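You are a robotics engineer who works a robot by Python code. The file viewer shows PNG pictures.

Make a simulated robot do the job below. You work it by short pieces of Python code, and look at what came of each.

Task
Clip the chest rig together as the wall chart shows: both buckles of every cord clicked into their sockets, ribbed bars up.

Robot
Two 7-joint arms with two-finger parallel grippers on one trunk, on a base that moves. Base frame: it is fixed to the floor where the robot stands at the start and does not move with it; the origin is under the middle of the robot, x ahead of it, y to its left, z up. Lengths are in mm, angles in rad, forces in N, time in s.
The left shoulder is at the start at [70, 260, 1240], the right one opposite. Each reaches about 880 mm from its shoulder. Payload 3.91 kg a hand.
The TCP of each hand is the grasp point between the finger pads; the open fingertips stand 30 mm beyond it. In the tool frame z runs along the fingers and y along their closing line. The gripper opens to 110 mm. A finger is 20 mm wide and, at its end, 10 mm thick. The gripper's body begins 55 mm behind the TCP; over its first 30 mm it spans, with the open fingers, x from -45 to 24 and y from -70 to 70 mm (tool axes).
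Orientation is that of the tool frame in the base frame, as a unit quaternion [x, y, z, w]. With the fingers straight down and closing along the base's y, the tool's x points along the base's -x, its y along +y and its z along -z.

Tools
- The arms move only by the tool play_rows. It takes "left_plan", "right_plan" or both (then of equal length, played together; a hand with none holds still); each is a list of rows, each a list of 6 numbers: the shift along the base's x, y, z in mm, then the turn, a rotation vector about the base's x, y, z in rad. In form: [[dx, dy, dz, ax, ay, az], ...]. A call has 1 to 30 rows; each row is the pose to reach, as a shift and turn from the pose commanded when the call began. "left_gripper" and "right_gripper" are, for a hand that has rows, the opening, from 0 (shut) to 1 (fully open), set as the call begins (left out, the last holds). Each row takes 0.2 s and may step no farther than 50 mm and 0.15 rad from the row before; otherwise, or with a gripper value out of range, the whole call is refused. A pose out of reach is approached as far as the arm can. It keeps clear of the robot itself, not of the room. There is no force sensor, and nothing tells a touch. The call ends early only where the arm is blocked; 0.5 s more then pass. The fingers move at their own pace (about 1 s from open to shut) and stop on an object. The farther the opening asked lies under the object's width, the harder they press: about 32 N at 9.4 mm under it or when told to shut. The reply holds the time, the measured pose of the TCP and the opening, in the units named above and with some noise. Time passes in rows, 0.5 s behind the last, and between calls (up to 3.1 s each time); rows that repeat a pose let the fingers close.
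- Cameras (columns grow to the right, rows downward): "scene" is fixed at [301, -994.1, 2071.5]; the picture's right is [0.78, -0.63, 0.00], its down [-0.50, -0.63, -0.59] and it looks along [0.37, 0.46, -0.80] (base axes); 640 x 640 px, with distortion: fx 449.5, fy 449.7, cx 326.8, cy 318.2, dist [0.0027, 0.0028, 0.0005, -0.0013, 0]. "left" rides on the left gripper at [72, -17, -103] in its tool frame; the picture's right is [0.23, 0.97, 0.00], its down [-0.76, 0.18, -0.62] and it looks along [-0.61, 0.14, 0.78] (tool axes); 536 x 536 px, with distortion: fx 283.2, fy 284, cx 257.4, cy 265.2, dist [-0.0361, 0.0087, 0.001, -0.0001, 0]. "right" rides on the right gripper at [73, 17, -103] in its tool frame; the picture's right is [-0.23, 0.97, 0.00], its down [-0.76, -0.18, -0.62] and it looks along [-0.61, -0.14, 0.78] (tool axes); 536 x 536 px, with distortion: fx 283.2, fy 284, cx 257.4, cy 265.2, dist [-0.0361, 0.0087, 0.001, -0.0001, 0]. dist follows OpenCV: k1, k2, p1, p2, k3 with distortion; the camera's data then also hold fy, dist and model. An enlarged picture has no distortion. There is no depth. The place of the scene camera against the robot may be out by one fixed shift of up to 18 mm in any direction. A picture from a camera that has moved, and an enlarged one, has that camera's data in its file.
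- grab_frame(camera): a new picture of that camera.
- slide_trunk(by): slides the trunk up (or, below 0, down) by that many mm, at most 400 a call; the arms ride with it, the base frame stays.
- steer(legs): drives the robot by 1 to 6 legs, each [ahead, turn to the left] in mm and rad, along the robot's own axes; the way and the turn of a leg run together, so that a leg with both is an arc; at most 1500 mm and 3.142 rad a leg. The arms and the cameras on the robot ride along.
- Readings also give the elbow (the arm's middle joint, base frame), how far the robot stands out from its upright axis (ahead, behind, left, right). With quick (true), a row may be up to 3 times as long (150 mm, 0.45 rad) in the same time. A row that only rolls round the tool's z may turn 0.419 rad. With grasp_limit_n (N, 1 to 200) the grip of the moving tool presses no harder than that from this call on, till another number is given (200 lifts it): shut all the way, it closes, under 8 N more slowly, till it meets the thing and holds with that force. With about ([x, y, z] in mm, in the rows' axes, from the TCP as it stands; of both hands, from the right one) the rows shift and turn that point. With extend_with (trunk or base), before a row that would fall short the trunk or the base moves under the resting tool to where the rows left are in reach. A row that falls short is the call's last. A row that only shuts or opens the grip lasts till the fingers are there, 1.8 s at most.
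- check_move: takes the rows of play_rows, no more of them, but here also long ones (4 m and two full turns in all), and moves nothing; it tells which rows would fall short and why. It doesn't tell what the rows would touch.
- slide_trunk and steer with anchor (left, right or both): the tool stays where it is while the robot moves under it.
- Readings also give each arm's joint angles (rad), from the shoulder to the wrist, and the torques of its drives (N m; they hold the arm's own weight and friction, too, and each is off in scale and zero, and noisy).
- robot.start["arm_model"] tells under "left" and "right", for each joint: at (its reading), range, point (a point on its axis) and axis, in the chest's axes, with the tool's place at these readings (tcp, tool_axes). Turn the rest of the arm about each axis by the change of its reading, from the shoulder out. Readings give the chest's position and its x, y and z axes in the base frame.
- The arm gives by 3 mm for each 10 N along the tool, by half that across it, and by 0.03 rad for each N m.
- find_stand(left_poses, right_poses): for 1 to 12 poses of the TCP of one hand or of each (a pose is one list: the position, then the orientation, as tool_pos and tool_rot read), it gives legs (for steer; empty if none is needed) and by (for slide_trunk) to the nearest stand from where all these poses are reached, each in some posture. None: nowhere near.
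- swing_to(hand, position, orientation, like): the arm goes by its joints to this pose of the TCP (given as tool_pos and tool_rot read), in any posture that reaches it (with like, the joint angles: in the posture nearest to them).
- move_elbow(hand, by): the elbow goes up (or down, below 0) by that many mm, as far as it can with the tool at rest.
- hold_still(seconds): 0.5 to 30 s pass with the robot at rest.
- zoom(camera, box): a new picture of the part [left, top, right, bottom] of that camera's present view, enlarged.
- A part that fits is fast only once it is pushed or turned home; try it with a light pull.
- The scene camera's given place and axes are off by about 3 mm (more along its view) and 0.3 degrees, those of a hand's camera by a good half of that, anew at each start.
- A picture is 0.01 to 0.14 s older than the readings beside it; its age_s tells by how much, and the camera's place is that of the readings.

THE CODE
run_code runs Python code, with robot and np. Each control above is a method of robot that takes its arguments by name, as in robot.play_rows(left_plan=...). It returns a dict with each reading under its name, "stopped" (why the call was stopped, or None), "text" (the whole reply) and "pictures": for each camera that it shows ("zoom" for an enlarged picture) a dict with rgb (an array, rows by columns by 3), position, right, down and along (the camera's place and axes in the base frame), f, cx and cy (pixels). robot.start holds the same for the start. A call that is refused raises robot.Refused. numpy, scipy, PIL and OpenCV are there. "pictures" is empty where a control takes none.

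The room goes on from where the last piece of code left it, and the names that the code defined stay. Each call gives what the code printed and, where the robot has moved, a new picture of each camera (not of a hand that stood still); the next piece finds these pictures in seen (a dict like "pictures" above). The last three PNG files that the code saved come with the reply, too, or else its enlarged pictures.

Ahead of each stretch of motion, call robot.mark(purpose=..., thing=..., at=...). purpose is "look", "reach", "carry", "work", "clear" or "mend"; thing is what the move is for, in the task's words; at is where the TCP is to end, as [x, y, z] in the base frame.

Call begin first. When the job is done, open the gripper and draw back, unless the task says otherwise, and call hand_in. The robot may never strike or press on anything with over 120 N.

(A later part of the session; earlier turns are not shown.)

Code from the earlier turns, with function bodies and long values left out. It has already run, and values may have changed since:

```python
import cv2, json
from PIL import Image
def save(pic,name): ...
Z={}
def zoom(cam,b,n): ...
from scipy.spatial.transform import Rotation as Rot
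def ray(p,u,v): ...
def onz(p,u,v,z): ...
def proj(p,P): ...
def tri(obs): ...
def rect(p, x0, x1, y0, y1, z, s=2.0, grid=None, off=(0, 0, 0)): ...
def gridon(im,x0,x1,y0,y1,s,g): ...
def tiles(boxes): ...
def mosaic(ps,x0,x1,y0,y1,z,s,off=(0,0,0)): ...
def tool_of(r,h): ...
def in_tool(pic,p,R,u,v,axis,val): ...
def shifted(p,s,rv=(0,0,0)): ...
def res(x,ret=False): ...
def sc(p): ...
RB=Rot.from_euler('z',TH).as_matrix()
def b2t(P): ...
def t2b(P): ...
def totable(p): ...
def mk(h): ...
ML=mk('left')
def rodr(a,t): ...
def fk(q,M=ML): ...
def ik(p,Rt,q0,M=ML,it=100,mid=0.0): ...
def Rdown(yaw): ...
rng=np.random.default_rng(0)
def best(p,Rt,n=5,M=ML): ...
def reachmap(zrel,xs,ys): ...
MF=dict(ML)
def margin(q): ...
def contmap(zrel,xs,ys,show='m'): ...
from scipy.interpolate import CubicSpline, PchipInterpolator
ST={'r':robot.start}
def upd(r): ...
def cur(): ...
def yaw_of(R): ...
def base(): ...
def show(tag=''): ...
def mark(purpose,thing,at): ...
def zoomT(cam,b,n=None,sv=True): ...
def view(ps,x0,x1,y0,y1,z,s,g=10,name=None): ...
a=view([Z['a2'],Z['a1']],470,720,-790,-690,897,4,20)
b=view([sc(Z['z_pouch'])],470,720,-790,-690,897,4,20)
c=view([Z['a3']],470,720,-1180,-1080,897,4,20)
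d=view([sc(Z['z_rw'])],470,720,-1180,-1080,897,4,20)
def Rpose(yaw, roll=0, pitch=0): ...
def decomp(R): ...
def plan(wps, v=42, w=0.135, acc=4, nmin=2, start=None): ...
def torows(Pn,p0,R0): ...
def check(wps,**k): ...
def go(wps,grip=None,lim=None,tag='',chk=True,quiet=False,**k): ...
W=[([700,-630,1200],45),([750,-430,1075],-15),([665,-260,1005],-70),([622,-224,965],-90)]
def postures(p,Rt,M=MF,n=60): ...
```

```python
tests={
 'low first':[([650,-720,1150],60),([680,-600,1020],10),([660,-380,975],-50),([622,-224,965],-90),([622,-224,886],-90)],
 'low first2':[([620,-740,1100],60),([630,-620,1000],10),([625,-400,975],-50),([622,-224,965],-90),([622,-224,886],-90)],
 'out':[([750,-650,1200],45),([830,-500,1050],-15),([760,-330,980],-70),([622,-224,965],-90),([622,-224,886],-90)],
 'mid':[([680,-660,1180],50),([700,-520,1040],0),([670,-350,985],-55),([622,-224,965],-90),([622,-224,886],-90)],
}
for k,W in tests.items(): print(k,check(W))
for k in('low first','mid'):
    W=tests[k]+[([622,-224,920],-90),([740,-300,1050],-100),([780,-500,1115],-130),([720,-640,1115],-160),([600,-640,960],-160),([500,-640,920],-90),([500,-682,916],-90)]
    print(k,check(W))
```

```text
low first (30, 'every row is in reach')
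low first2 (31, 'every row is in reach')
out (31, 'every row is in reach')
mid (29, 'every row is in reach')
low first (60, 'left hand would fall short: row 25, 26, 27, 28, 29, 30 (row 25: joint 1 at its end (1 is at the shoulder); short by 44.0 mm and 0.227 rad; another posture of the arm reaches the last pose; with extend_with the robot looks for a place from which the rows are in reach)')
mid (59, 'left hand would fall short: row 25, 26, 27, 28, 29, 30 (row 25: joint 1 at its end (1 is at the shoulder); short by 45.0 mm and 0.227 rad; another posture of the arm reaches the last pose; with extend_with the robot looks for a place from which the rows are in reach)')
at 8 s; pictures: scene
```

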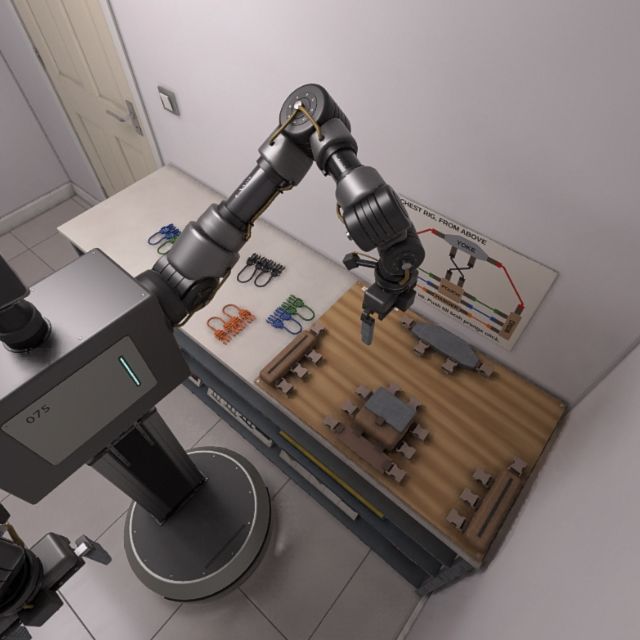

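```python
def contmap2(zrel,xs,ys,qs,ps):
    xs=list(xs);ys=list(ys);Q={}
    q=np.array(qs,float);p0=np.array(ps,float);st=(xs.index(300),ys.index(600));p1=np.array([300,600,zrel])
    for t in np.linspace(0,1,8): q,e=ik(p0+(p1-p0)*t,Rdown(np.pi),q,MF,it=25,mid=.2)
    Q[st]=q;todo=[st]
    while todo:
        c=todo.pop(0)
        for d in[(1,0),(-1,0),(0,1),(0,-1)]:
            n=(c[0]+d[0],c[1]+d[1])
            if n in Q or not(0<=n[0]<len(xs) and 0<=n[1]<len(ys)):continue
            q,e=ik(np.array([xs[n[0]],ys[n[1]],zrel]),Rdown(np.pi),Q[c],MF,it=45,mid=.25)
            if e<1:Q[n]=q;todo.append(n)
    print('zrel',zrel,' x:',xs)
    for j,y in enumerate(ys):
        print('%5d'%y,''.join(' %5s'%('%.2f'%margin(Q[i,j]) if (i,j) in Q else '-') for i in range(len(xs))),' |q2',''.join(' %4s'%('%.1f'%Q[i,j][1] if (i,j) in Q else '-') for i in range(0,len(xs),2)),' |q7',''.join(' %4s'%('%.1f'%Q[i,j][6] if (i,j) in Q else '-') for i in range(0,len(xs),2)))
    return Q
for z in(-520,-440,-350,-250,-100): Q=contmap2(z,range(-200,800,100),range(900,199,-100),[1.26,.42,2.19,1.68,1.12,-.34,2.6],[250,600,-490])
```

```text
zrel -520  x: [-200, -100, 0, 100, 200, 300, 400, 500, 600, 700]
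  900      -     -     -     -     -     -     -     -     -     -  |q2     -    -    -    -    -  |q7     -    -    -    -    -
  800   0.32  0.57  0.57  0.36  0.45  0.47     -     -     -     -  |q2   0.8  0.7  0.7    -    -  |q7   4.3  3.7  3.9    -    -
  700   0.38  0.29  0.07  0.19  0.21  0.19  0.28     -     -     -  |q2   0.4  0.8  0.6  0.6    -  |q7   3.8  2.4  2.8  3.9    -
  600   0.23  0.18  0.03  0.17  0.30  0.31  0.26  0.26     -     -  |q2   0.2  0.8  0.5  0.3    -  |q7   3.6  2.0  2.6  3.3    -
  500   0.16  0.15  0.17  0.07  0.27  0.35  0.34  0.23     -     -  |q2  -0.0 -0.2  0.3  0.0    -  |q7   3.5  4.2  2.5  3.2    -
  400   0.14  0.03  0.03  0.03  0.20  0.22  0.15  0.18  0.29     -  |q2  -0.2 -0.4  0.0 -0.2  0.0  |q7   3.3  4.1  2.6  3.3  4.2
  300   0.09  0.03     -     -  0.03  0.03  0.03  0.03  0.17     -  |q2  -0.3    - -0.4 -0.4 -0.2  |q7   3.0    -  3.0  3.4  4.3
  200      -     -     -     -     -     -     -     -  0.04     -  |q2     -    -    -    - -0.4  |q7     -    -    -    -  4.8
zrel -440  x: [-200, -100, 0, 100, 200, 300, 400, 500, 600, 700]
  900      -     -  0.19     -     -     -     -     -     -     -  |q2     -  1.9    -    -    -  |q7     -  1.5    -    -    -
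  800   0.48  0.62  0.64  0.20  0.29  0.26     -     -     -     -  |q2   2.0  1.5  1.0    -    -  |q7   2.0  1.8  2.8    -    -
  700   0.46  0.68  0.66  0.27  0.36  0.35  0.24     -     -     -  |q2   1.7  1.4  0.8  0.6    -  |q7   1.7  1.7  2.4  3.2    -
  600   0.45  0.65  0.52  0.23  0.34  0.39  0.35  0.25     -     -  |q2   1.7  1.4  0.6  0.3    -  |q7   1.4  1.5  2.3  3.0    -
  500   0.39  0.37  0.25  0.08  0.26  0.38  0.39  0.33  0.23     -  |q2   1.8  1.5  0.4  0.0  0.2  |q7   1.1  1.3  2.2  3.0  3.9
  400   0.31  0.17  0.04     -  0.10  0.30  0.19  0.18  0.25     -  |q2   2.0  1.7  0.2 -0.2 -0.1  |q7   0.7  0.9  2.2  3.1  3.8
  300   0.24  0.06     -     -     -  0.03  0.03  0.03  0.08     -  |q2   2.3    -    - -0.4 -0.3  |q7   0.3    -    -  3.2  3.9
  200      -     -     -     -     -     -     -     -  0.03     -  |q2     -    -    -    - -0.4  |q7     -    -    -    -  3.7
zrel -350  x: [-200, -100, 0, 100, 200, 300, 400, 500, 600, 700]
  900      -  0.03  0.33  0.43     -     -     -     -     -     -  |q2     -  1.7    -    -    -  |q7     -  2.3    -    -    -
  800   0.16  0.29  0.55  0.65  0.50  0.43  0.03     -     -     -  |q2   1.8  1.3  1.0  1.0    -  |q7   2.2  2.0  2.4  2.9    -
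  700   0.18  0.39  0.60  0.66  0.55  0.47  0.37  0.30     -     -  |q2   1.6  1.2  0.8  0.6    -  |q7   1.7  1.7  2.2  2.9    -
  600   0.17  0.38  0.36  0.34  0.42  0.46  0.41  0.33  0.08     -  |q2   1.6  1.1  0.6  0.3  0.5  |q7   1.3  1.5  2.1  2.8  3.4
  500   0.13  0.18  0.04  0.03  0.11  0.31  0.43  0.38  0.26     -  |q2   1.7  1.2  0.5  0.0  0.1  |q7   0.9  1.1  2.0  2.8  3.6
  400   0.13     -     -     -     -  0.10  0.20  0.18  0.27     -  |q2   1.9    -    - -0.2 -0.1  |q7   0.5    -    -  2.9  3.6
  300   0.10     -     -     -     -     -  0.03  0.03  0.05  0.08  |q2   2.3    -    - -0.4 -0.3  |q7   0.0    -    -  3.1  3.7
  200      -     -     -     -     -     -     -     -     -  0.06  |q2     -    -    -    -    -  |q7     -    -    -    -    -
zrel -250  x: [-200, -100, 0, 100, 200, 300, 400, 500, 600, 700]
  900      -     -     -  0.29  0.50     -     -     -     -     -  |q2     -    -  1.3    -    -  |q7     -    -  2.3    -    -
  800      -  0.03  0.35  0.49  0.53  0.49  0.31     -     -     -  |q2     -  1.2  0.9  0.9    -  |q7     -  2.0  2.3  2.8    -
  700      -  0.21  0.43  0.52  0.53  0.50  0.44  0.38     -     -  |q2     -  1.0  0.7  0.5    -  |q7     -  1.7  2.2  2.8    -
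  600      -  0.22  0.25  0.23  0.31  0.48  0.44  0.38  0.22     -  |q2     -  1.0  0.5  0.3  0.5  |q7     -  1.4  2.0  2.7  3.4
  500   0.03  0.03     -     -     -  0.19  0.41  0.39  0.30     -  |q2   1.7    -    -  0.0  0.1  |q7   0.8    -    -  2.7  3.5
  400   0.03     -     -     -     -     -  0.17  0.17  0.27     -  |q2   1.9    -    - -0.2 -0.1  |q7   0.4    -    -  2.8  3.5
  300      -     -     -     -     -     -  0.03  0.03  0.06  0.15  |q2     -    -    - -0.4 -0.3  |q7     -    -    -  3.0  3.6
  200      -     -     -     -     -     -     -     -     -  0.12  |q2     -    -    -    -    -  |q7     -    -    -    -    -
zrel -100  x: [-200, -100, 0, 100, 200, 300, 400, 500, 600, 700]
  900      -     -     -     -  0.20  0.16     -     -     -     -  |q2     -    -  1.1    -    -  |q7     -    -  2.2    -    -
  800      -     -  0.13  0.32  0.43  0.50  0.38     -     -     -  |q2     -  0.9  0.8  0.8    -  |q7     -  2.0  2.4  2.7    -
  700      -  0.08  0.34  0.44  0.45  0.45  0.44  0.32     -     -  |q2     -  0.8  0.5  0.5    -  |q7     -  1.7  2.2  2.8    -
  600      -  0.18  0.27  0.25  0.34  0.43  0.42  0.38  0.06     -  |q2     -  0.7  0.3  0.2  0.5  |q7     -  1.4  2.0  2.7  3.3
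  500      -  0.08     -     -     -  0.22  0.33  0.37  0.31     -  |q2     -    -    - -0.1  0.2  |q7     -    -    -  2.7  3.5
  400      -     -     -     -     -     -  0.08  0.16  0.29     -  |q2     -    -    - -0.3 -0.1  |q7     -    -    -  2.8  3.5
  300      -     -     -     -     -     -  0.03  0.03  0.12     -  |q2     -    -    - -0.4 -0.3  |q7     -    -    -  3.0  3.7
  200      -     -     -     -     -     -     -     -     -     -  |q2     -    -    -    -    -  |q7     -    -    -    -    -
at 8 s; pictures: none, as the robot has not moved
```

```python
def chest():
    r=ST['r'];return b2t(r['chest position']),RB.T@np.array(r['chest axes']).T
def to_chest(p,R):
    c,A=chest();return A.T@(np.array(p,float)-c),A.T@R
def from_chest(p): 
    c,A=chest();return c+p@A.T
qn=np.array(ST['r']['left_joint angles'])
x,R,_,_=fk(qn);print(from_chest(x),cur()[0])
for tgt,yaw in[([680,-260,1040],-90),([740,-380,1080],-60)]:
    pc,Rc=to_chest(tgt,Rpose(yaw))
    for seed in([1.9,1.5,2.0,1.9,.7,0,-1.8],[2.3,1.5,1.5,1.9,.7,0,-1.8]):
        q,e=ik(pc,Rc,seed,ML,it=60,mid=.1);print(tgt,q,e,margin(q))
    for t in np.linspace(0,1,9):
        x,R,P,_=fk(qn+(q-qn)*t);print('  ',from_chest(x).round(),'elbow',from_chest(P[3]).round(),'zax',(chest()[1]@R)[:,2])
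```

```text
[ 593.42 -782.78 1346.52] [ 593.33 -782.96 1346.1 ]
[680, -260, 1040] [ 2.09  1.5   1.5   2.05  1.16 -0.17 -1.92] 8.704814934602543e-13 0.3105742770855391
[680, -260, 1040] [ 2.15  1.5   1.45  2.05  1.15 -0.16 -1.92] 4.2337905855884064e-13 0.31639548691351926
   [ 593. -783. 1347.] elbow [ 661. -546. 1631.] zax [-0.  0. -1.]
   [ 526. -848. 1499.] elbow [ 681. -476. 1621.] zax [-0.24 -0.59 -0.77]
   [ 463. -794. 1702.] elbow [ 699. -420. 1590.] zax [-0.5  -0.84 -0.2 ]
   [ 423. -601. 1861.] elbow [ 715. -383. 1546.] zax [-0.69 -0.61  0.4 ]
   [ 422. -325. 1883.] elbow [ 728. -367. 1496.] zax [-0.75 -0.01  0.66]
   [ 458.  -77. 1734.] elbow [ 738. -373. 1451.] zax [-0.67  0.6   0.44]
   [ 525.   32. 1468.] elbow [ 745. -395. 1418.] zax [-0.48  0.86 -0.15]
   [ 604.  -43. 1198.] elbow [ 749. -427. 1402.] zax [-0.24  0.62 -0.75]
   [ 680. -260. 1040.] elbow [ 750. -460. 1405.] zax [-0. -0. -1.]
[740, -380, 1080] [ 2.19  1.13  1.56  2.08  0.96 -0.04 -1.09] 2.754282823951861e-13 0.4350645952635319
[740, -380, 1080] [ 2.22  1.13  1.55  2.08  0.95 -0.03 -1.09] 4.520288358050874e-13 0.4343075527090092
   [ 593. -783. 1347.] elbow [ 661. -546. 1631.] zax [-0.  0. -1.]
   [ 528. -843. 1493.] elbow [ 691. -475. 1607.] zax [-0.28 -0.58 -0.77]
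   [ 475. -786. 1691.] elbow [ 715. -428. 1561.] zax [-0.54 -0.82 -0.18]
   [ 454. -595. 1843.] elbow [ 733. -409. 1506.] zax [-0.7  -0.57  0.42]
   [ 477. -330. 1857.] elbow [ 744. -419. 1456.] zax [-0.72  0.04  0.7 ]
   [ 536. -104. 1704.] elbow [ 749. -452. 1423.] zax [-0.59  0.66  0.46]
   [ 616.  -26. 1443.] elbow [ 748. -497. 1415.] zax [-0.37  0.92 -0.14]
   [ 691. -136. 1196.] elbow [ 739. -541. 1437.] zax [-0.15  0.65 -0.75]
   [ 740. -380. 1080.] elbow [ 724. -569. 1484.] zax [-0. -0. -1.]
at 8 s; pictures: none, as the robot has not moved
```

```python
def sim(wps,mid=0.0,verbose=True,q=None,start=None,**k):
    Pn,p0,R0=plan(wps,start=start,**k);q=np.array(ST['r']['left_joint angles']) if q is None else q.copy();out=[]
    lo=ML['rng'][:,0];hi=ML['rng'][:,1];prev=np.r_[p0,ST['yaw'],0,0]
    for i,P in enumerate(Pn):
        for t in(.25,.5,.75,1):
            PP=prev+(P-prev)*t;pc,Rc=to_chest(PP[:3],Rpose(*PP[3:]))
            if mid:
                x,R,Pj,A=fk(q);J=np.vstack([np.cross(A,x-Pj).T/300,A.T]);N=np.eye(7)-np.linalg.pinv(J)@J
                q=np.clip(q+N@(-mid*((q-(lo+hi)/2)/((hi-lo)/2))**3),lo+.03,hi-.03)
            q,e=ik(pc,Rc,q,ML,it=8)
        prev=P;out.append(q.copy())
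        if verbose and(i%verbose==0 or i==len(Pn)-1):print(i+1,P[:4].round(),q,'%.0f'%e)
    return np.array(out)
W1=[([700,-630,1200],45),([750,-430,1075],-15),([665,-260,1005],-70),([622,-224,965],-90)]
sim(W1,verbose=3);print()
W2=tests['mid']+[([622,-224,920],-90),([740,-300,1050],-100),([780,-500,1115],-130),([720,-640,1115],-160),([600,-640,960],-160),([500,-640,920],-90),([500,-682,916],-90)]
sim(W2,verbose=3);
```

```text
1 [ 598. -778. 1340.   87.] [-0.21  2.21  0.31  2.   -1.32  0.58  2.22] 0
4 [ 643. -724. 1284.   72.] [ 0.01  2.    0.08  2.1  -1.42  0.42  1.86] 0
7 [ 694. -645. 1212.   49.] [ 0.55  1.98 -0.68  2.17 -1.3   0.24  1.28] 0
10 [ 722. -568. 1155.   27.] [ 0.7   2.11 -1.18  2.18 -1.01  0.11  0.68] 0
13 [ 743. -492. 1108.    4.] [ 0.77  2.18 -1.57  2.13 -0.77  0.04  0.06] 0
16 [ 749. -418. 1069.  -19.] [ 0.84  2.22 -1.9   2.07 -0.55  0.   -0.54] 0
19 [ 722. -341. 1041.  -41.] [ 0.91  2.28 -2.22  2.07 -0.36 -0.06 -1.11] 0
22 [ 676. -274. 1014.  -64.] [ 1.04  2.35 -2.54  2.07 -0.2  -0.13 -1.7 ] 0
25 [ 634. -232.  977.  -85.] [ 1.29  2.54 -2.54  2.03 -0.49 -0.18 -2.2 ] 34
27 [ 622. -224.  965.  -90.] [ 1.32  2.54 -2.54  2.02 -0.54 -0.2  -2.28] 54

1 [ 598. -778. 1339.   87.] [-0.22  2.21  0.31  2.   -1.32  0.58  2.22] 0
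4 [ 639. -732. 1273.   73.] [-0.06  2.    0.11  2.1  -1.38  0.39  1.91] 0
7 [ 679. -663. 1184.   51.] [ 0.45  1.9  -0.62  2.18 -1.28  0.16  1.37] 0
10 [ 693. -598. 1107.   28.] [ 0.52  1.97 -1.12  2.21 -0.92 -0.03  0.83] 0
13 [ 700. -535. 1049.    5.] [ 0.51  1.97 -1.49  2.18 -0.6  -0.15  0.26] 0
16 [ 696. -467. 1017.  -18.] [ 0.5   1.97 -1.8   2.17 -0.29 -0.22 -0.31] 0
19 [ 681. -397.  996.  -41.] [ 0.5   1.93 -2.14  2.16  0.05 -0.27 -0.89] 0
22 [ 661. -320.  981.  -64.] [ 0.42  1.76 -2.53  2.11  0.55 -0.29 -1.44] 0
25 [ 627. -236.  972.  -87.] [-0.15  1.38 -2.54  2.    1.23 -0.36 -1.93] 0
28 [ 622. -224.  912.  -90.] [-0.15  1.23 -2.5   1.82  1.18 -0.44 -1.85] 0
31 [ 688. -256. 1006.  -94.] [-0.04  1.62 -2.5   1.96  0.99 -0.18 -1.94] 0
34 [ 754. -335. 1071. -105.] [-0.09  1.99 -2.07  1.99  0.54  0.06 -2.  ] 0
37 [ 777. -450. 1110. -122.] [-0.25  2.19 -1.6   2.03  0.28  0.16 -2.08] 0
40 [ 767. -567. 1115. -144.] [-0.43  2.27 -1.17  2.02  0.11  0.19 -2.21] 0
43 [ 697. -640. 1098. -160.] [-0.61  2.35 -0.83  2.13  0.03  0.05 -2.28] 0
46 [ 628. -640.  994. -160.] [-1.03  2.21 -0.41  2.15 -0.05 -0.27 -2.18] 0
49 [ 559. -640.  943. -146.] [-1.12  2.14 -0.17  2.2  -0.24 -0.47 -1.84] 90
52 [ 530. -640.  935. -123.] [-1.12  2.21 -0.17  2.24 -0.24 -0.55 -1.36] 140
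55 [ 508. -640.  928. -101.] [-1.12  2.27 -0.16  2.27 -0.24 -0.61 -0.89] 183
58 [ 500. -673.  917.  -90.] [-1.12  2.35 -0.14  2.22 -0.24 -0.55 -0.6 ] 205
59 [ 500. -682.  916.  -90.] [-1.12  2.37 -0.13  2.2  -0.24 -0.5  -0.59] 201
at 8 s; pictures: none, as the robot has not moved
```

```python
def simc(q,way,step=25):
    # way: list of (x,y,z,yawdeg) in chest frame ; min-norm tracking
    q=np.array(q,float);K=np.array(way,float);worst=0;mm=9;log=[]
    for a,b in zip(K[:-1],K[1:]):
        n=int(max(np.linalg.norm(b[:3]-a[:3])/step,abs(b[3]-a[3])/6))+1;w=0
        for t in np.arange(1,n+1)/n:
            P=a+(b-a)*t;q,e=ik(P[:3],Rdown(np.radians(P[3])),q,MF,it=6);w=max(w,e);mm=min(mm,margin(q))
        worst=max(worst,w);log.append((b,q.copy(),w))
    return q,worst,mm,log
def cyc(pick,pyaw,zc,xs,ys,cz=1404):
    # pick (x,y), carry height zc, corridor centre x = xs, socket row y = ys
    z=lambda v:v-cz
    return [(*pick,z(965),pyaw),(*pick,z(886),pyaw),(*pick,z(920),pyaw),(max(pick[0]+60,200),max(pick[1],640),z(zc),pyaw/2-20),(xs,ys+230,z(zc),-60),(xs,ys+80,z(960),-70),(xs,ys,z(920),0),(xs+45,ys,z(916),0),(xs+45,ys,z(960),0),
            (xs,ys+140,z(960),90),(xs,ys+140,z(901),90),(xs,ys+100,z(925),120),(xs,ys,z(918),180),(xs-45,ys,z(916),180),(xs-45,ys,z(1000),180)]
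for name,q0,p0 in[('C',[1.26,.42,2.19,1.68,1.12,-.34,2.6],(250,600,-490,180)),('B',[0.35,1.5,-1.21,1.73,-.73,-.18,1.7],(250,600,-490,180))]:
  for px in(-100,100,250):
    q=q0;last=p0;out=[]
    for pick,pyaw,zc,xs,ys in[((px,512),0,1115,300,390),((max(px,0),443),0,1115,380,390),((px,550),180,1145,380,456),((px,665),180,1145,380,522),((px,590),85,1145,300,456),((px,580),85,1145,300,522)]:
        w=[last]+cyc(pick,pyaw,zc,xs,ys);q,e,mm,log=simc(q,w);last=w[-1];out.append('%.0f/%.2f'%(e,mm))
    print(name,px,out,q)
```

```text
C -100 ['88/0.03', '58/0.03', '0/0.03', '0/0.03', '0/0.03', '0/0.03'] [ 1.74  0.46  2.35  2.14  0.74 -0.28  2.3 ]
C 100 ['0/0.03', '0/0.03', '0/0.03', '0/0.03', '0/0.03', '0/0.03'] [ 1.74  0.46  2.35  2.14  0.74 -0.28  2.3 ]
C 250 ['0/0.03', '0/0.03', '0/0.03', '0/0.03', '0/0.03', '0/0.03'] [ 1.74  0.46  2.35  2.14  0.74 -0.28  2.3 ]
B -100 ['213/0.03', '161/0.03', '146/0.03', '137/0.03', '148/0.03', '101/0.03'] [-0.87  2.01 -0.28  2.15 -0.38 -0.26  2.13]
B 100 ['215/0.03', '144/0.03', '138/0.03', '137/0.03', '148/0.03', '101/0.03'] [-0.87  2.01 -0.28  2.15 -0.38 -0.26  2.13]
B 250 ['0/0.03', '144/0.03', '138/0.03', '137/0.03', '139/0.03', '101/0.03'] [-0.87  2.01 -0.28  2.15 -0.38 -0.26  2.13]
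at 8 s; pictures: none, as the robot has not moved
```

```python
tgt,yaw=[690,-300,1060],-90
pc,Rc=to_chest(tgt,Rpose(yaw))
for seed in([1.9,1.0,2.0,1.9,.7,0,-1.8],[2.3,1.5,1.5,1.9,.7,0,-1.8]):
    qC,e=ik(pc,Rc,seed,ML,it=80,mid=.2);print(qC,e,margin(qC))
Y=ST['yaw'];ST['yaw']=-90
W=[([640,-235,990],-90),([622,-224,965],-90),([622,-224,886],-90),([625,-224,930],-90),([700,-240,1010],-90),([780,-400,1115],-110),([760,-620,1115],-150),([690,-640,1070],-160),([600,-640,960],-160),([500,-640,920],-90),([500,-682,916],-90)]
sim(W,q=qC,start=(np.array(tgt,float),Rpose(yaw)),verbose=3);ST['yaw']=Y
```

```text
[ 2.2   1.37  1.43  2.12  1.1  -0.14 -1.87] 2.467304111779599e-13 0.3617464543405038
[ 2.2   1.37  1.43  2.12  1.1  -0.14 -1.87] 5.607880583569991e-13 0.3617828298259431
1 [ 686. -293. 1055.  -90.] [ 2.2   1.39  1.42  2.11  1.11 -0.15 -1.89] 0
4 [ 644. -239.  996.  -90.] [ 2.23  1.64  1.45  2.02  1.09 -0.27 -2.  ] 0
7 [ 622. -224.  890.  -90.] [ 2.38  1.85  1.55  1.79  0.85 -0.35 -1.91] 0
10 [ 680. -234.  992.  -90.] [ 2.24  1.62  1.46  1.9   1.05 -0.2  -1.87] 0
13 [ 749. -295. 1072.  -96.] [ 2.18  1.35  1.4   1.92  1.13 -0.02 -1.78] 0
16 [ 780. -406. 1115. -111.] [ 2.14  1.04  1.51  1.97  1.06  0.09 -1.82] 0
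19 [ 775. -531. 1115. -131.] [ 2.05  0.78  1.76  1.99  0.95  0.1  -1.89] 0
22 [ 748. -628. 1109. -154.] [ 1.97  0.57  1.92  1.97  0.93  0.1  -2.03] 0
25 [ 655. -640. 1029. -160.] [ 1.76  0.46  2.2   2.14  0.87 -0.2  -2.1 ] 0
28 [ 574. -640.  948. -154.] [ 1.54  0.34  2.48  2.16  0.77 -0.47 -1.84] 0
31 [ 538. -640.  937. -131.] [ 1.5   0.25  2.54  2.19  0.76 -0.56 -1.36] 0
34 [ 515. -640.  930. -108.] [ 1.46  0.16  2.54  2.21  0.79 -0.61 -0.89] 0
37 [ 500. -653.  918.  -90.] [ 1.43  0.07  2.54  2.17  0.77 -0.61 -0.45] 0
39 [ 500. -682.  916.  -90.] [ 1.46  0.02  2.52  2.11  0.73 -0.53 -0.35] 0
at 8 s; pictures: none, as the robot has not moved
```

```python
mark('reach','orange cord buckle',[622,-224,886])
quat=Rot.from_matrix(RB@Rpose(yaw)).as_quat()
try:
    r=upd(robot.swing_to(hand='left',position=[float(v) for v in t2b(tgt)],orientation=[float(v) for v in quat],like=[float(v) for v in qC]));ST['yaw']=-90;show();print(r['text'])
except robot.Refused as e: print('refused',e)
```

```text
t=17.7 tcp [ 688.79 -300.21 1060.9 ] yaw -89.83 z-axis [0.003, -0.003, -1.0] w 110.0 stop None
   q [2.143, 1.374, 1.463, 2.124, 1.127, -0.14, -1.874] tau [-3.9, -8.13, -5.86, -0.91, 0.06, 0.22, 0.05] base [ 109.99 -379.54  -91.32] chest z 1403.6
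clock: 17.7
left_tool_pos: [734.2, -159.7, 1060.9]
left_tool_rot: [0.774, -0.633, 0.002, 0.0]
left_grip_width: 110.0
left_joint angles: [2.143, 1.374, 1.463, 2.124, 1.127, -0.14, -1.874]
left_joint torques: [-3.9, -8.13, -5.86, -0.91, 0.06, 0.22, 0.05]
left_elbow: [829.7, -345.8, 1429.3]
right_tool_pos: [62.6, -719.0, 1355.7]
right_tool_rot: [0.644, 0.765, 0.0, 0.001]
right_grip_width: 110.1
right_joint angles: [2.309, 0.553, -1.581, 2.412, -1.311, 0.693, -2.763]
right_joint torques: [14.45, -2.91, 7.07, -3.99, -0.08, 0.03, 0.02]
right_elbow: [-186.1, -739.8, 1632.6]
trunk travel left (down, up): [-914.0, 26.0]
robot x, y, heading: [182.1, -350.7, -1.397]
stands out: [398.0, 284.0, 702.0, 494.0]
chest position: [183.9, -350.7, 1403.6]
chest axes: [[0.1723, -0.985, -0.0001], [0.985, 0.1723, -0.0001], [0.0002, -0.0001, 1.0]]
at 18 s; pictures: scene, left
```

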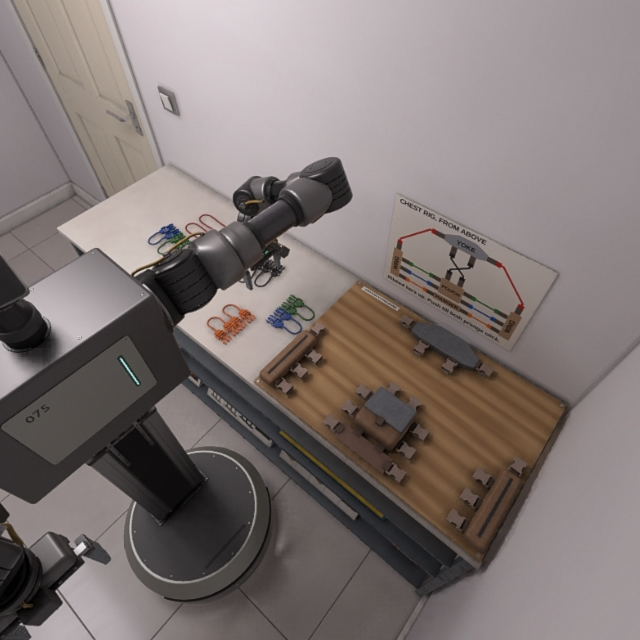

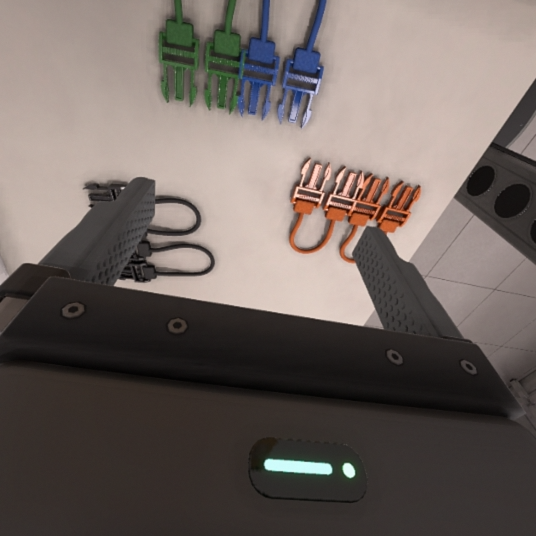

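```python
zoomT('left',[250,35,340,125],'b1');zoomT('left',[270,145,360,235],'b2');zoomT('left',[150,15,260,125],'b3',False);zoomT('left',[340,160,430,250],'b4',False)
r=go([([640,-235,990],-90),([622,-224,945],-90)],grip=29,v=30)
zoomT('left',[190,90,330,230],'b5')
```

```text
t=19.8 tcp [ 622.3  -225.06  944.  ] yaw -89.99 z-axis [-0.004, 0.002, -1.0] w 29.4 stop None
   q [2.255, 1.763, 1.555, 1.93, 0.976, -0.33, -1.993] tau [-12.55, -8.14, -5.29, -0.15, -0.18, 0.13, 0.04] base [ 109.99 -379.54  -91.32] chest z 1403.6
at 20 s; pictures: scene, left, b1.png, b2.png, b5.png
```

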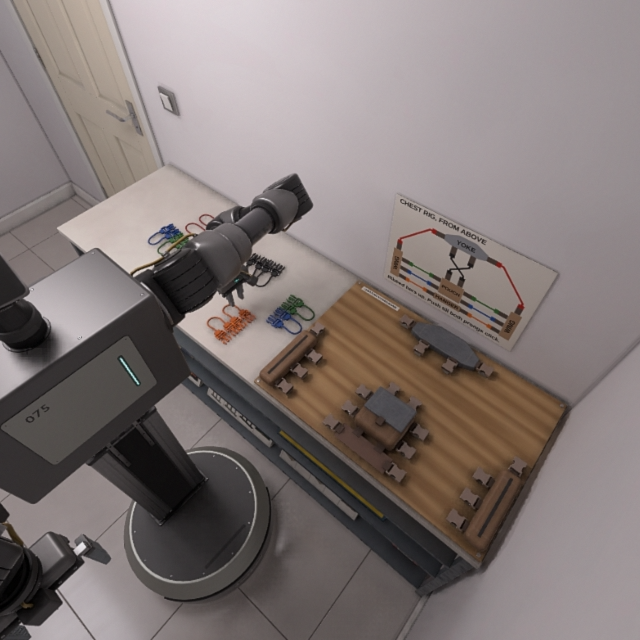

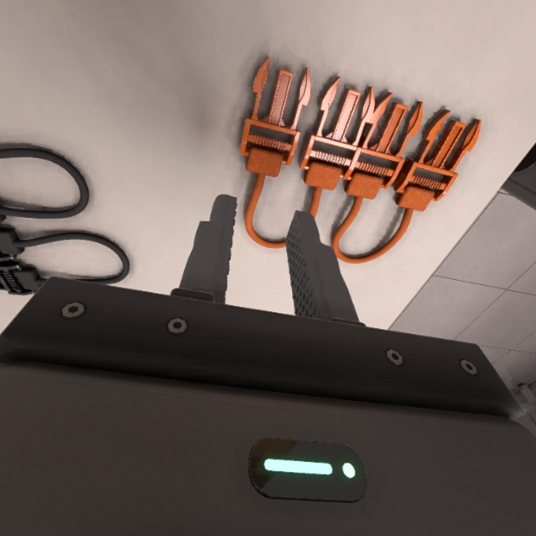

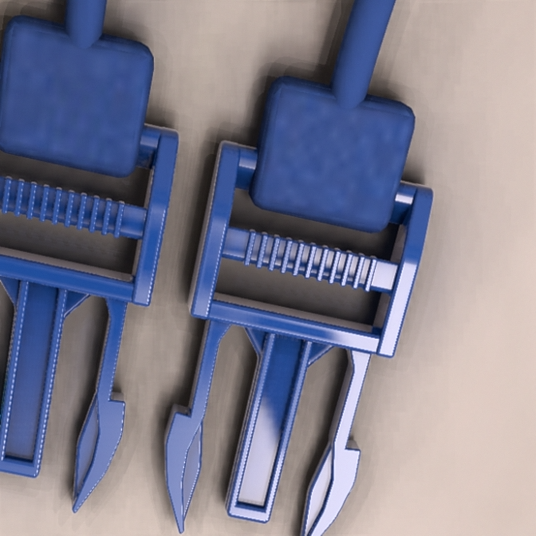

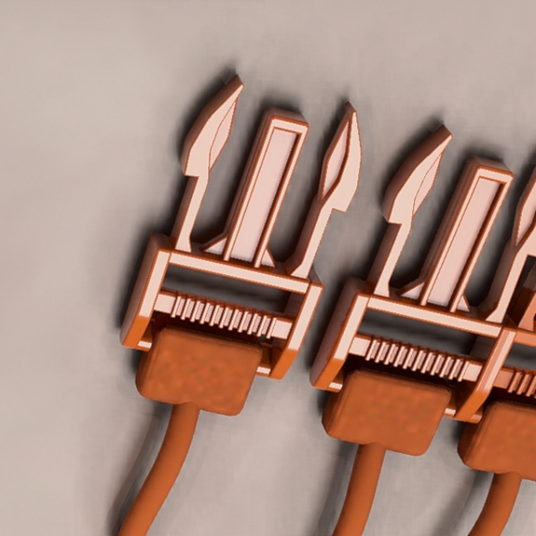

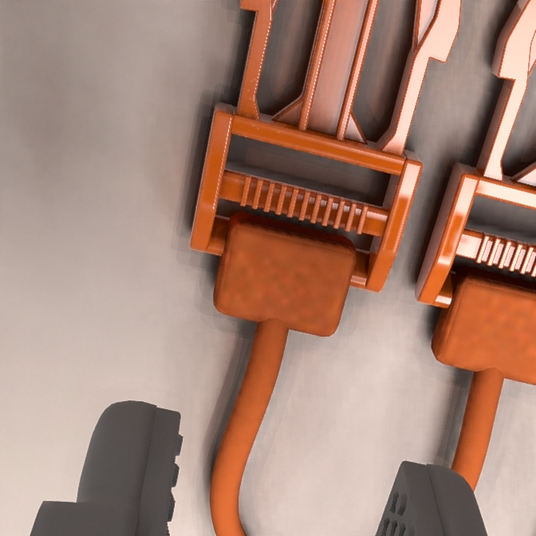

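```python
zoomT('left',[225,50,355,180],'b6');zoomT('left',[205,175,315,285],'b7');zoomT('left',[330,80,490,240],'b8',False)
for n in('a1','b1','b6'):
    q=Z[n];p,R=q['tool'];print(n,R.T@(b2t(q['position'])-p),np.round(R.T@b2t(q['right']),4).tolist(),np.round(R.T@b2t(q['along']),4).tolist())
print(repr(Z['b6']['right']),Z['b6']['right'].tolist())
```

```text
a1 [  73.49  -17.12 -103.7 ] [0.2281, 0.9737, 0.0016] [-0.6061, 0.1408, 0.7829]
b1 [  72.37  -16.99 -102.13] [0.2253, 0.9743, -0.0003] [-0.6076, 0.1408, 0.7816]
b6 [  71.    -16.48 -102.8 ] [0.2295, 0.9733, -0.0022] [-0.6072, 0.145, 0.7812]
array([-0.91, -0.42,  0.01]) [-0.9096, -0.4155, 0.0058]
at 20 s; pictures: b6.png, b7.png
```

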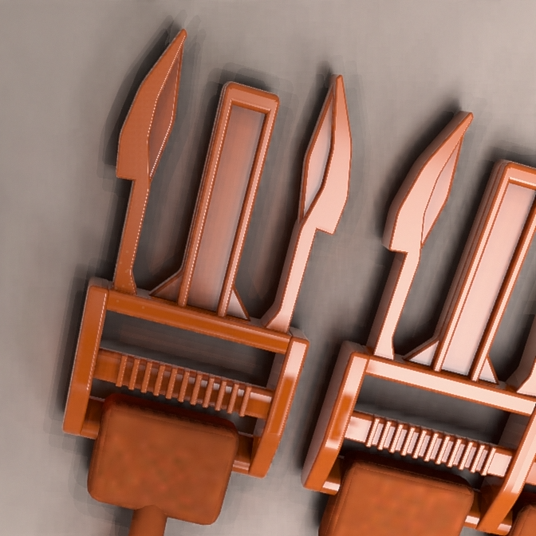

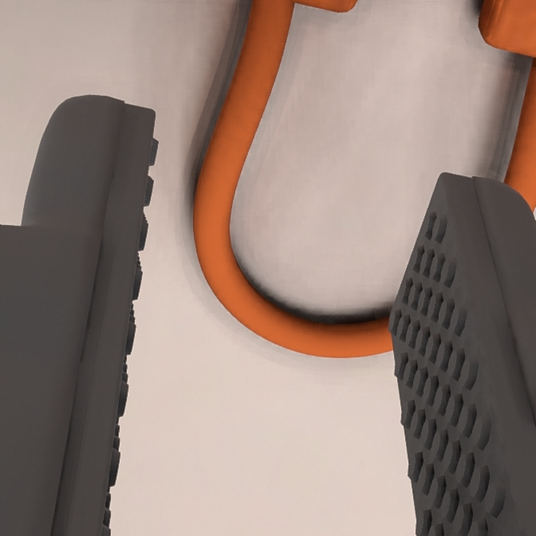

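```python
# nominal mount
al=np.array([-0.607,0.1422,0.7818]);al/=np.linalg.norm(al);rt=np.array([0.2281,0.9736,0.]);rt-=al*(rt@al);rt/=np.linalg.norm(rt);dn=np.cross(al,rt)
MC=np.stack([rt,dn,al],1);PC=np.array([72,-17,-103.]);print(MC.T)
def intool(pic):
    q=dict(pic);q['position']=PC;q['right']=rt;q['down']=dn;q['along']=al;return q
def camtool(pic):
    C=RB.T@np.stack([pic['right'],pic['down'],pic['along']],1);R=C@MC.T;u,_,vt=np.linalg.svd(R);R=u@vt
    return b2t(pic['position'])-R@PC,R
for z in(27,28,29,30,31):
    a=[onz(intool(Z[n]),*uv,z) for n,uv in[('zf_l',(420,124)),('zf_l',(419,328)),('zf_r',(188,96)),('zf_r',(98,263)),('b7',(156,109)),('b7',(441,171)),('b7',(389,315))]]
    print(z,np.array(a)[:,:2].T, 'w110 %.2f w29 %.2f'%(a[2][1]-a[0][1],a[5][1]-a[4][1]))
for n in('a1','b1','b6'):
    p,R=camtool(Z[n]);print(n,p,np.array(decomp(R)),Z[n]['tool'][0],np.array(decomp(Z[n]['tool'][1])))
pts={'tipL':((239,75),(184,29)),'tipR':((349,103),(338,74)),'barbR':((346,211),(334,233)),'barbL':((183,175),(117,177)),'tongueL':((270,114),(227,83)),'tongueR':((308,122),(277,95)),
     'frameFR':((322,285),(307,340)),'frameFL_in':((171,251),(111,282)),'rearR':((282,379),(264,478)),'rearL':((137,348),(80,435)),'tip2':((446,125),(469,112))}
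for k,(a,b) in pts.items():
    X,e=tri([(totable(Z['b2']),*a),(totable(Z['b6']),*b)]);print(k,X,np.round(e[0],2))
a=view(Z['b1'],635,695,-385,-305,861,10,5);b=view(Z['b6'],592,652,-295,-215,861,10,5)
Image.fromarray(np.vstack([a,b])).save('m1.png')
```

```text
[[ 0.23  0.97  0.  ]
 [-0.76  0.18 -0.62]
 [-0.61  0.14  0.78]]
27 [[ 10.59  -8.57  10.58  -8.66  10.59  10.54  -7.98]
 [-52.5  -52.44  57.1   57.25 -12.96  17.42  17.28]] w110 109.61 w29 30.38
28 [[ 10.12  -9.19  10.11  -9.28  10.12  10.07  -8.6 ]
 [-52.78 -52.72  57.67  57.82 -12.93  17.68  17.55]] w110 110.45 w29 30.61
29 [[  9.65  -9.81   9.64  -9.9    9.65   9.6   -9.22]
 [-53.05 -52.99  58.24  58.39 -12.9   17.95  17.81]] w110 111.29 w29 30.85
30 [[  9.18 -10.43   9.16 -10.52   9.17   9.13  -9.83]
 [-53.32 -53.26  58.81  58.96 -12.87  18.21  18.07]] w110 112.13 w29 31.08
31 [[  8.71 -11.05   8.69 -11.14   8.7    8.65 -10.45]
 [-53.6  -53.53  59.38  59.53 -12.84  18.47  18.34]] w110 112.98 w29 31.31
a1 [ 593.06 -781.33 1346.68] [88.54  0.11  0.07] [ 593.33 -782.96 1346.1 ] [88.54  0.   -0.  ]
b1 [ 688.95 -300.51 1060.06] [-89.99   0.13   0.16] [ 688.79 -300.21 1060.9 ] [-89.83   0.15   0.18]
b6 [ 621.43 -224.02  943.88] [-89.92  -0.38  -0.13] [ 622.3  -225.06  944.  ] [-89.99  -0.23  -0.1 ]
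tipL [ 630.21 -292.12  859.72] 0.2
tipR [ 608.81 -292.    859.18] 0.08
barbR [ 603.77 -274.67  864.65] 0.18
barbL [ 635.31 -274.32  865.03] 0.16
tongueL [ 623.37 -287.92  863.41] 0.16
tongueR [ 616.48 -288.26  864.02] 0.25
frameFR [ 603.37 -260.78  866.65] 0.17
frameFL_in [ 633.68 -261.96  869.39] 0.21
rearR [ 602.67 -238.89  863.24] 0.39
rearL [ 633.24 -239.59  865.51] 0.45
tip2 [ 589.5  -292.03  857.93] 0.2
at 20 s; pictures: m1.png
```

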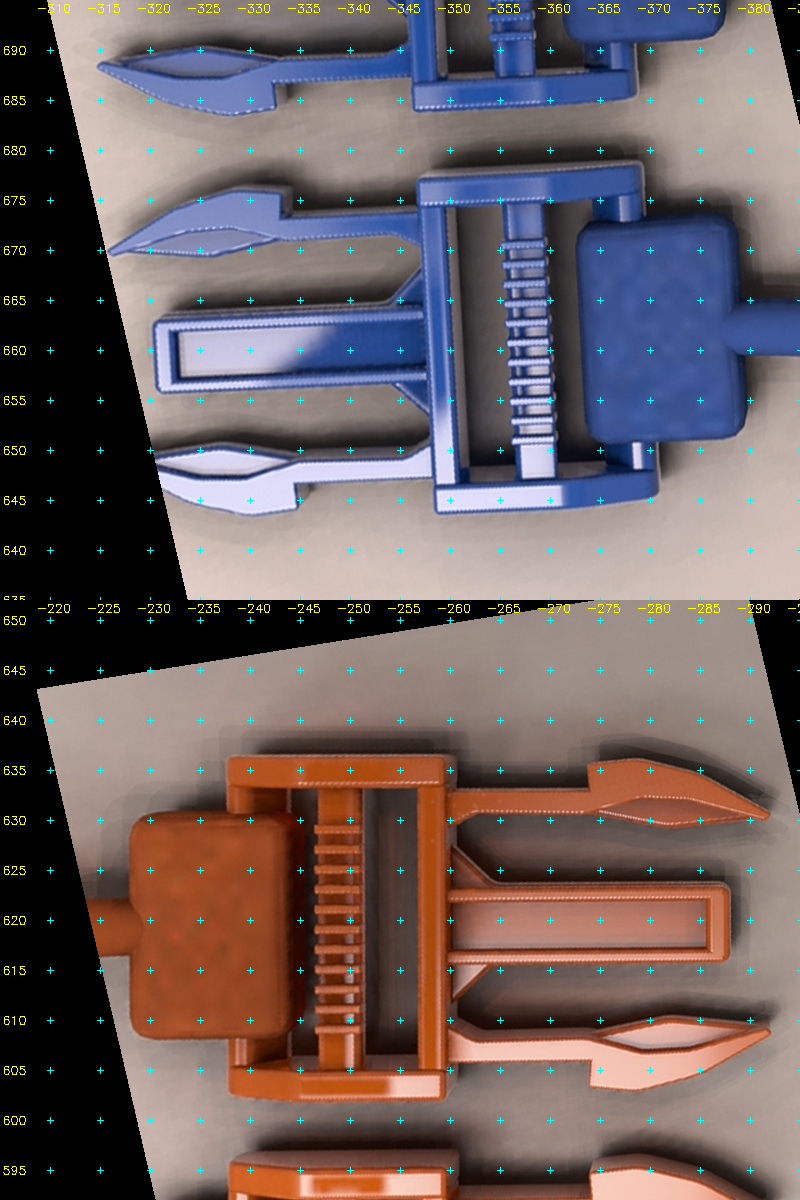

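```python
from scipy.optimize import minimize
from scipy.ndimage import map_coordinates, gaussian_filter
PCT=PC+np.array([0.1,-2.55,0.7])
def upd(r):
    if 'left_tool_pos' in r:
        ST['r']=r
        pic=r['pictures'].get('left') or robot.grab_frame(camera='left')['pictures']['left']
        p,R=tool_of(r,'left');p=b2t(p);R=RB.T@R;p2,R2=camtool(pic)
        ST['pose']=((p+p2)/2,Rot.from_matrix([R,R2]).mean().as_matrix());ST['two']=(p,p2);ST['pic']=pic
    return r
def cur(): return ST['pose']
upd(ST['r'])
def fix(pic,pose=None):
    p,R=pose if pose is not None else pic['tool'];q=dict(pic);q['position']=p+R@PCT
    q['right'],q['down'],q['along']=(R@MC).T;return q
for n in Z:
    if 'tool' in Z[n] and n!='a8':
        p,R=Z[n]['tool'];p2,R2=camtool(Z[n]);Z[n]['tool']=((p+p2)/2,Rot.from_matrix([R,R2]).mean().as_matrix())
def sym(L): return L+[[(s,-y,z) for s,y,z in l] for l in L]
BK=sym([[(-0.5,16.7,4.3),(-12,16.7,4.3),(-21.5,16.7,2)],[(-3.5,13.6,4.8),(-12,13.6,4.8),(-16,13.6,3.7)],[(0,4.5,4.8),(0,16,4.8)],[(-2.9,0,4.8),(-2.9,13,4.8)],
 [(5,3.8,2.3),(27,3.8,2.3)],[(27.5,0,2.3),(27.5,3.3,2.3)],[(2,13.2,2.3),(13,13.2,2.3)],[(4,10.8,2.3),(14,10.9,2.3)],[(13.7,13.5,2.3),(13.7,15.8,2.3)],
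 [(14,15.9,2),(19,16.1,2),(22.5,15.5,2),(26,14.1,1.5),(31,11.1,.7)],[(16,10.9,0),(21,9.8,0),(26,9.9,0),(30.5,10.5,0)],[(-22,12,2),(-22,16.2,2)],[(-23,11.1,2.5),(-29.5,11.1,2.5)],[(-31,3.5,3.5),(-31,9.5,3.5)]])
def samp(L,st=1.0):
    P=[];T=[]
    for l in L:
        l=np.array(l,float)
        for a,b in zip(l[:-1],l[1:]):
            n=max(1,int(round(np.linalg.norm(b-a)/st)))
            for t in(np.arange(n)+.5)/n:P.append(a+(b-a)*t);T.append((b-a)/np.linalg.norm(b-a))
    return np.array(P),np.array(T)
def Robj(yaw,pitch=0,roll=0): return Rot.from_euler('ZYX',[yaw,-pitch,roll],degrees=True).as_matrix()  # pitch>0: nose up
def grads(pic,sig):
    im=np.sqrt(pic['rgb'].astype(np.float32)+8)
    g=cv2.GaussianBlur(im,(0,0),sig);return cv2.Sobel(g,cv2.CV_32F,1,0,ksize=3)*sig/8,cv2.Sobel(g,cv2.CV_32F,0,1,ksize=3)*sig/8
def escore(pic,G,P,T,x):
    R=Robj(*x[3:6]);W=P@R.T+x[:3];uv=proj(pic,W);t=proj(pic,W+.2*T@R.T)-uv;t/=np.linalg.norm(t,axis=1)[:,None]+1e-9
    m=uv.astype(np.float32)[None]
    gx=cv2.remap(G[0],m[...,0],m[...,1],cv2.INTER_LINEAR)[0];gy=cv2.remap(G[1],m[...,0],m[...,1],cv2.INTER_LINEAR)[0]
    gn=np.linalg.norm(gx*t[:,1:2]-gy*t[:,0:1],axis=1);gt=np.linalg.norm(gx*t[:,0:1]+gy*t[:,1:2],axis=1)
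    return np.mean(np.tanh(gn/1.2)-0.5*np.tanh(gt/1.2))
def fit(pics,L,x0,free=(0,1,3),rng_=(4,4),ry=4,sigs=(.7,.35,.18),verbose=False):
    if not isinstance(pics,list):pics=[pics]
    P,T=samp(L);x=np.array(list(x0)+[0]*(6-len(x0)),float);free=list(free)
    for i,sg in enumerate(sigs):
        Gs=[grads(p,max(.8,sg*p['f']/np.linalg.norm(p['position']-x[:3]))) for p in pics]
        f=lambda y:-np.mean([escore(p,G,P,T,y) for p,G in zip(pics,Gs)])
        if i==0 and rng_:
            C=[x+np.array([a,b,0,c,0,0]) for a in np.arange(-rng_[0],rng_[0]+.1,1) for b in np.arange(-rng_[1],rng_[1]+.1,1) for c in np.arange(-ry,ry+.1,2)]
            x=min(C,key=f)
        def g(v): y=x.copy();y[free]=v;return f(y)
        v0=x[free];s=minimize(g,v0,method='Nelder-Mead',options=dict(initial_simplex=np.vstack([v0,v0+np.eye(len(free))*sg*1.2]),xatol=.01,fatol=1e-5,maxiter=600));x[free]=s.x
    return x,-s.fun
def over(pic,items,scale=1,col=(0,255,0)):
    im=pic['rgb'].copy()
    if scale!=1: im=cv2.resize(im,None,fx=scale,fy=scale,interpolation=cv2.INTER_CUBIC)
    for L,x in items:
        R=Robj(*x[3:6])
        for l in L:
            uv=(proj(pic,np.array(l)@R.T+x[:3])+.5)*scale-.5
            cv2.polylines(im,[np.round(uv*16).astype(np.int32)],False,col,1,cv2.LINE_AA,4)
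    return im
def out(ims,name='m1.png'):
    h=max(i.shape[0] for i in ims);Image.fromarray(np.hstack([np.pad(i,((0,h-i.shape[0]),(0,0),(0,0))) for i in ims])).save(name)
for n in('b2','b6'):
    print(n,fit(fix(Z[n]),BK,[622,-260.6,860,-90]),fit(fix(Z[n]),BK,[622,-260.6,860,-90],free=(0,1,2,3)))
x,s=fit([fix(Z['b2']),fix(Z['b6'])],BK,[622,-260.6,860,-90],free=(0,1,2,3));print(x,s)
xb,s=fit(fix(Z['b1']),BK,[663,-348,860,87]);print(xb,s)
out([over(fix(Z['b2']),[(BK,x)]),over(fix(Z['b6']),[(BK,x)]),over(fix(Z['b1']),[(BK,xb)])])
```

```text
b2 (array([ 621.15, -260.43,  860.  ,  -90.07,    0.  ,    0.  ]), np.float64(0.6310777140183246)) (array([ 620.2 , -259.13,  856.8 ,  -89.79,    0.  ,    0.  ]), np.float64(0.6569061931950918))
b6 (array([ 622.98, -261.16,  860.  ,  -89.68,    0.  ,    0.  ]), np.float64(0.6065889836708165)) (array([ 622.98, -261.42,  861.51,  -89.59,    0.  ,    0.  ]), np.float64(0.6533748379761819))
[ 623.18 -262.16  863.8   -89.17    0.      0.  ] 0.5419800709800496
[ 663.59 -348.36  860.     93.58    0.      0.  ] 0.5409329229015236
at 20 s; pictures: m1.png
```

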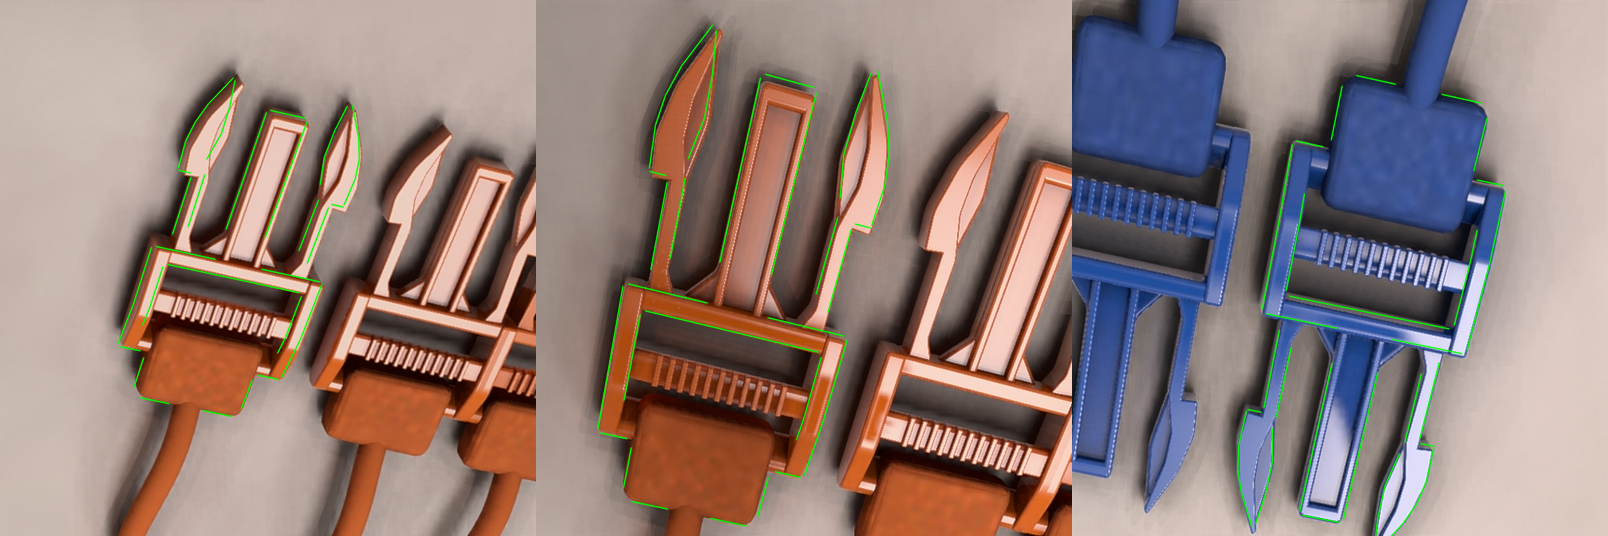

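```python
r=go([([622.8,-228,900],-89.7)],v=20);print(ST['two'])
zoomT('left',[215,45,375,255],'c1',False)
c1=fix(Z['c1']);print(c1['rgb'].shape)
x1,s=fit(c1,BK,[622.9,-261.2,861,-89.7],free=(0,1,2,3));print(x1,s)
raw=lambda n:fix(Z[n],camtool(Z[n]))
for n in('b2','b6','c1'): print(n,fit(raw(n),BK,[622,-260.6,860.5,-90])[0],fit(fix(Z[n]),BK,[622,-260.6,860.5,-90])[0],fit(raw(n),BK,[622,-260.6,860.5,-90],free=(0,1,2,3))[0])
out([over(c1,[(BK,x1)],2)])
```

```text
t=21.4 tcp [ 624.52 -227.96  900.06] yaw -89.89 z-axis [0.005, 0.001, -1.0] w 29.4 stop None
   q [2.33, 1.827, 1.593, 1.827, 0.859, -0.354, -1.929] tau [-12.47, -8.96, -4.85, -0.27, -0.19, 0.02, 0.06] base [ 109.99 -379.54  -91.32] chest z 1403.6
(array([ 625.38, -228.53,  900.1 ]), array([ 623.67, -227.4 ,  900.03]))
(536, 536, 3)
[ 623.44 -261.81  861.71  -89.66    0.      0.  ] 0.5791052172546192
b2 [ 621.47 -260.82  860.5   -89.98    0.      0.  ] [ 621.3  -260.61  860.5   -90.09    0.      0.  ] [ 620.28 -259.13  856.31  -89.87    0.      0.  ]
b6 [ 622.41 -260.71  860.5   -89.46    0.      0.  ] [ 622.92 -261.24  860.5   -89.52    0.      0.  ] [ 622.48 -260.88  861.42  -89.57    0.      0.  ]
c1 [ 622.19 -260.95  860.5   -90.      0.      0.  ] [ 623.06 -261.43  860.5   -89.88    0.      0.  ] [ 622.57 -261.32  861.74  -89.72    0.      0.  ]
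at 21 s; pictures: scene, left, m1.png
```

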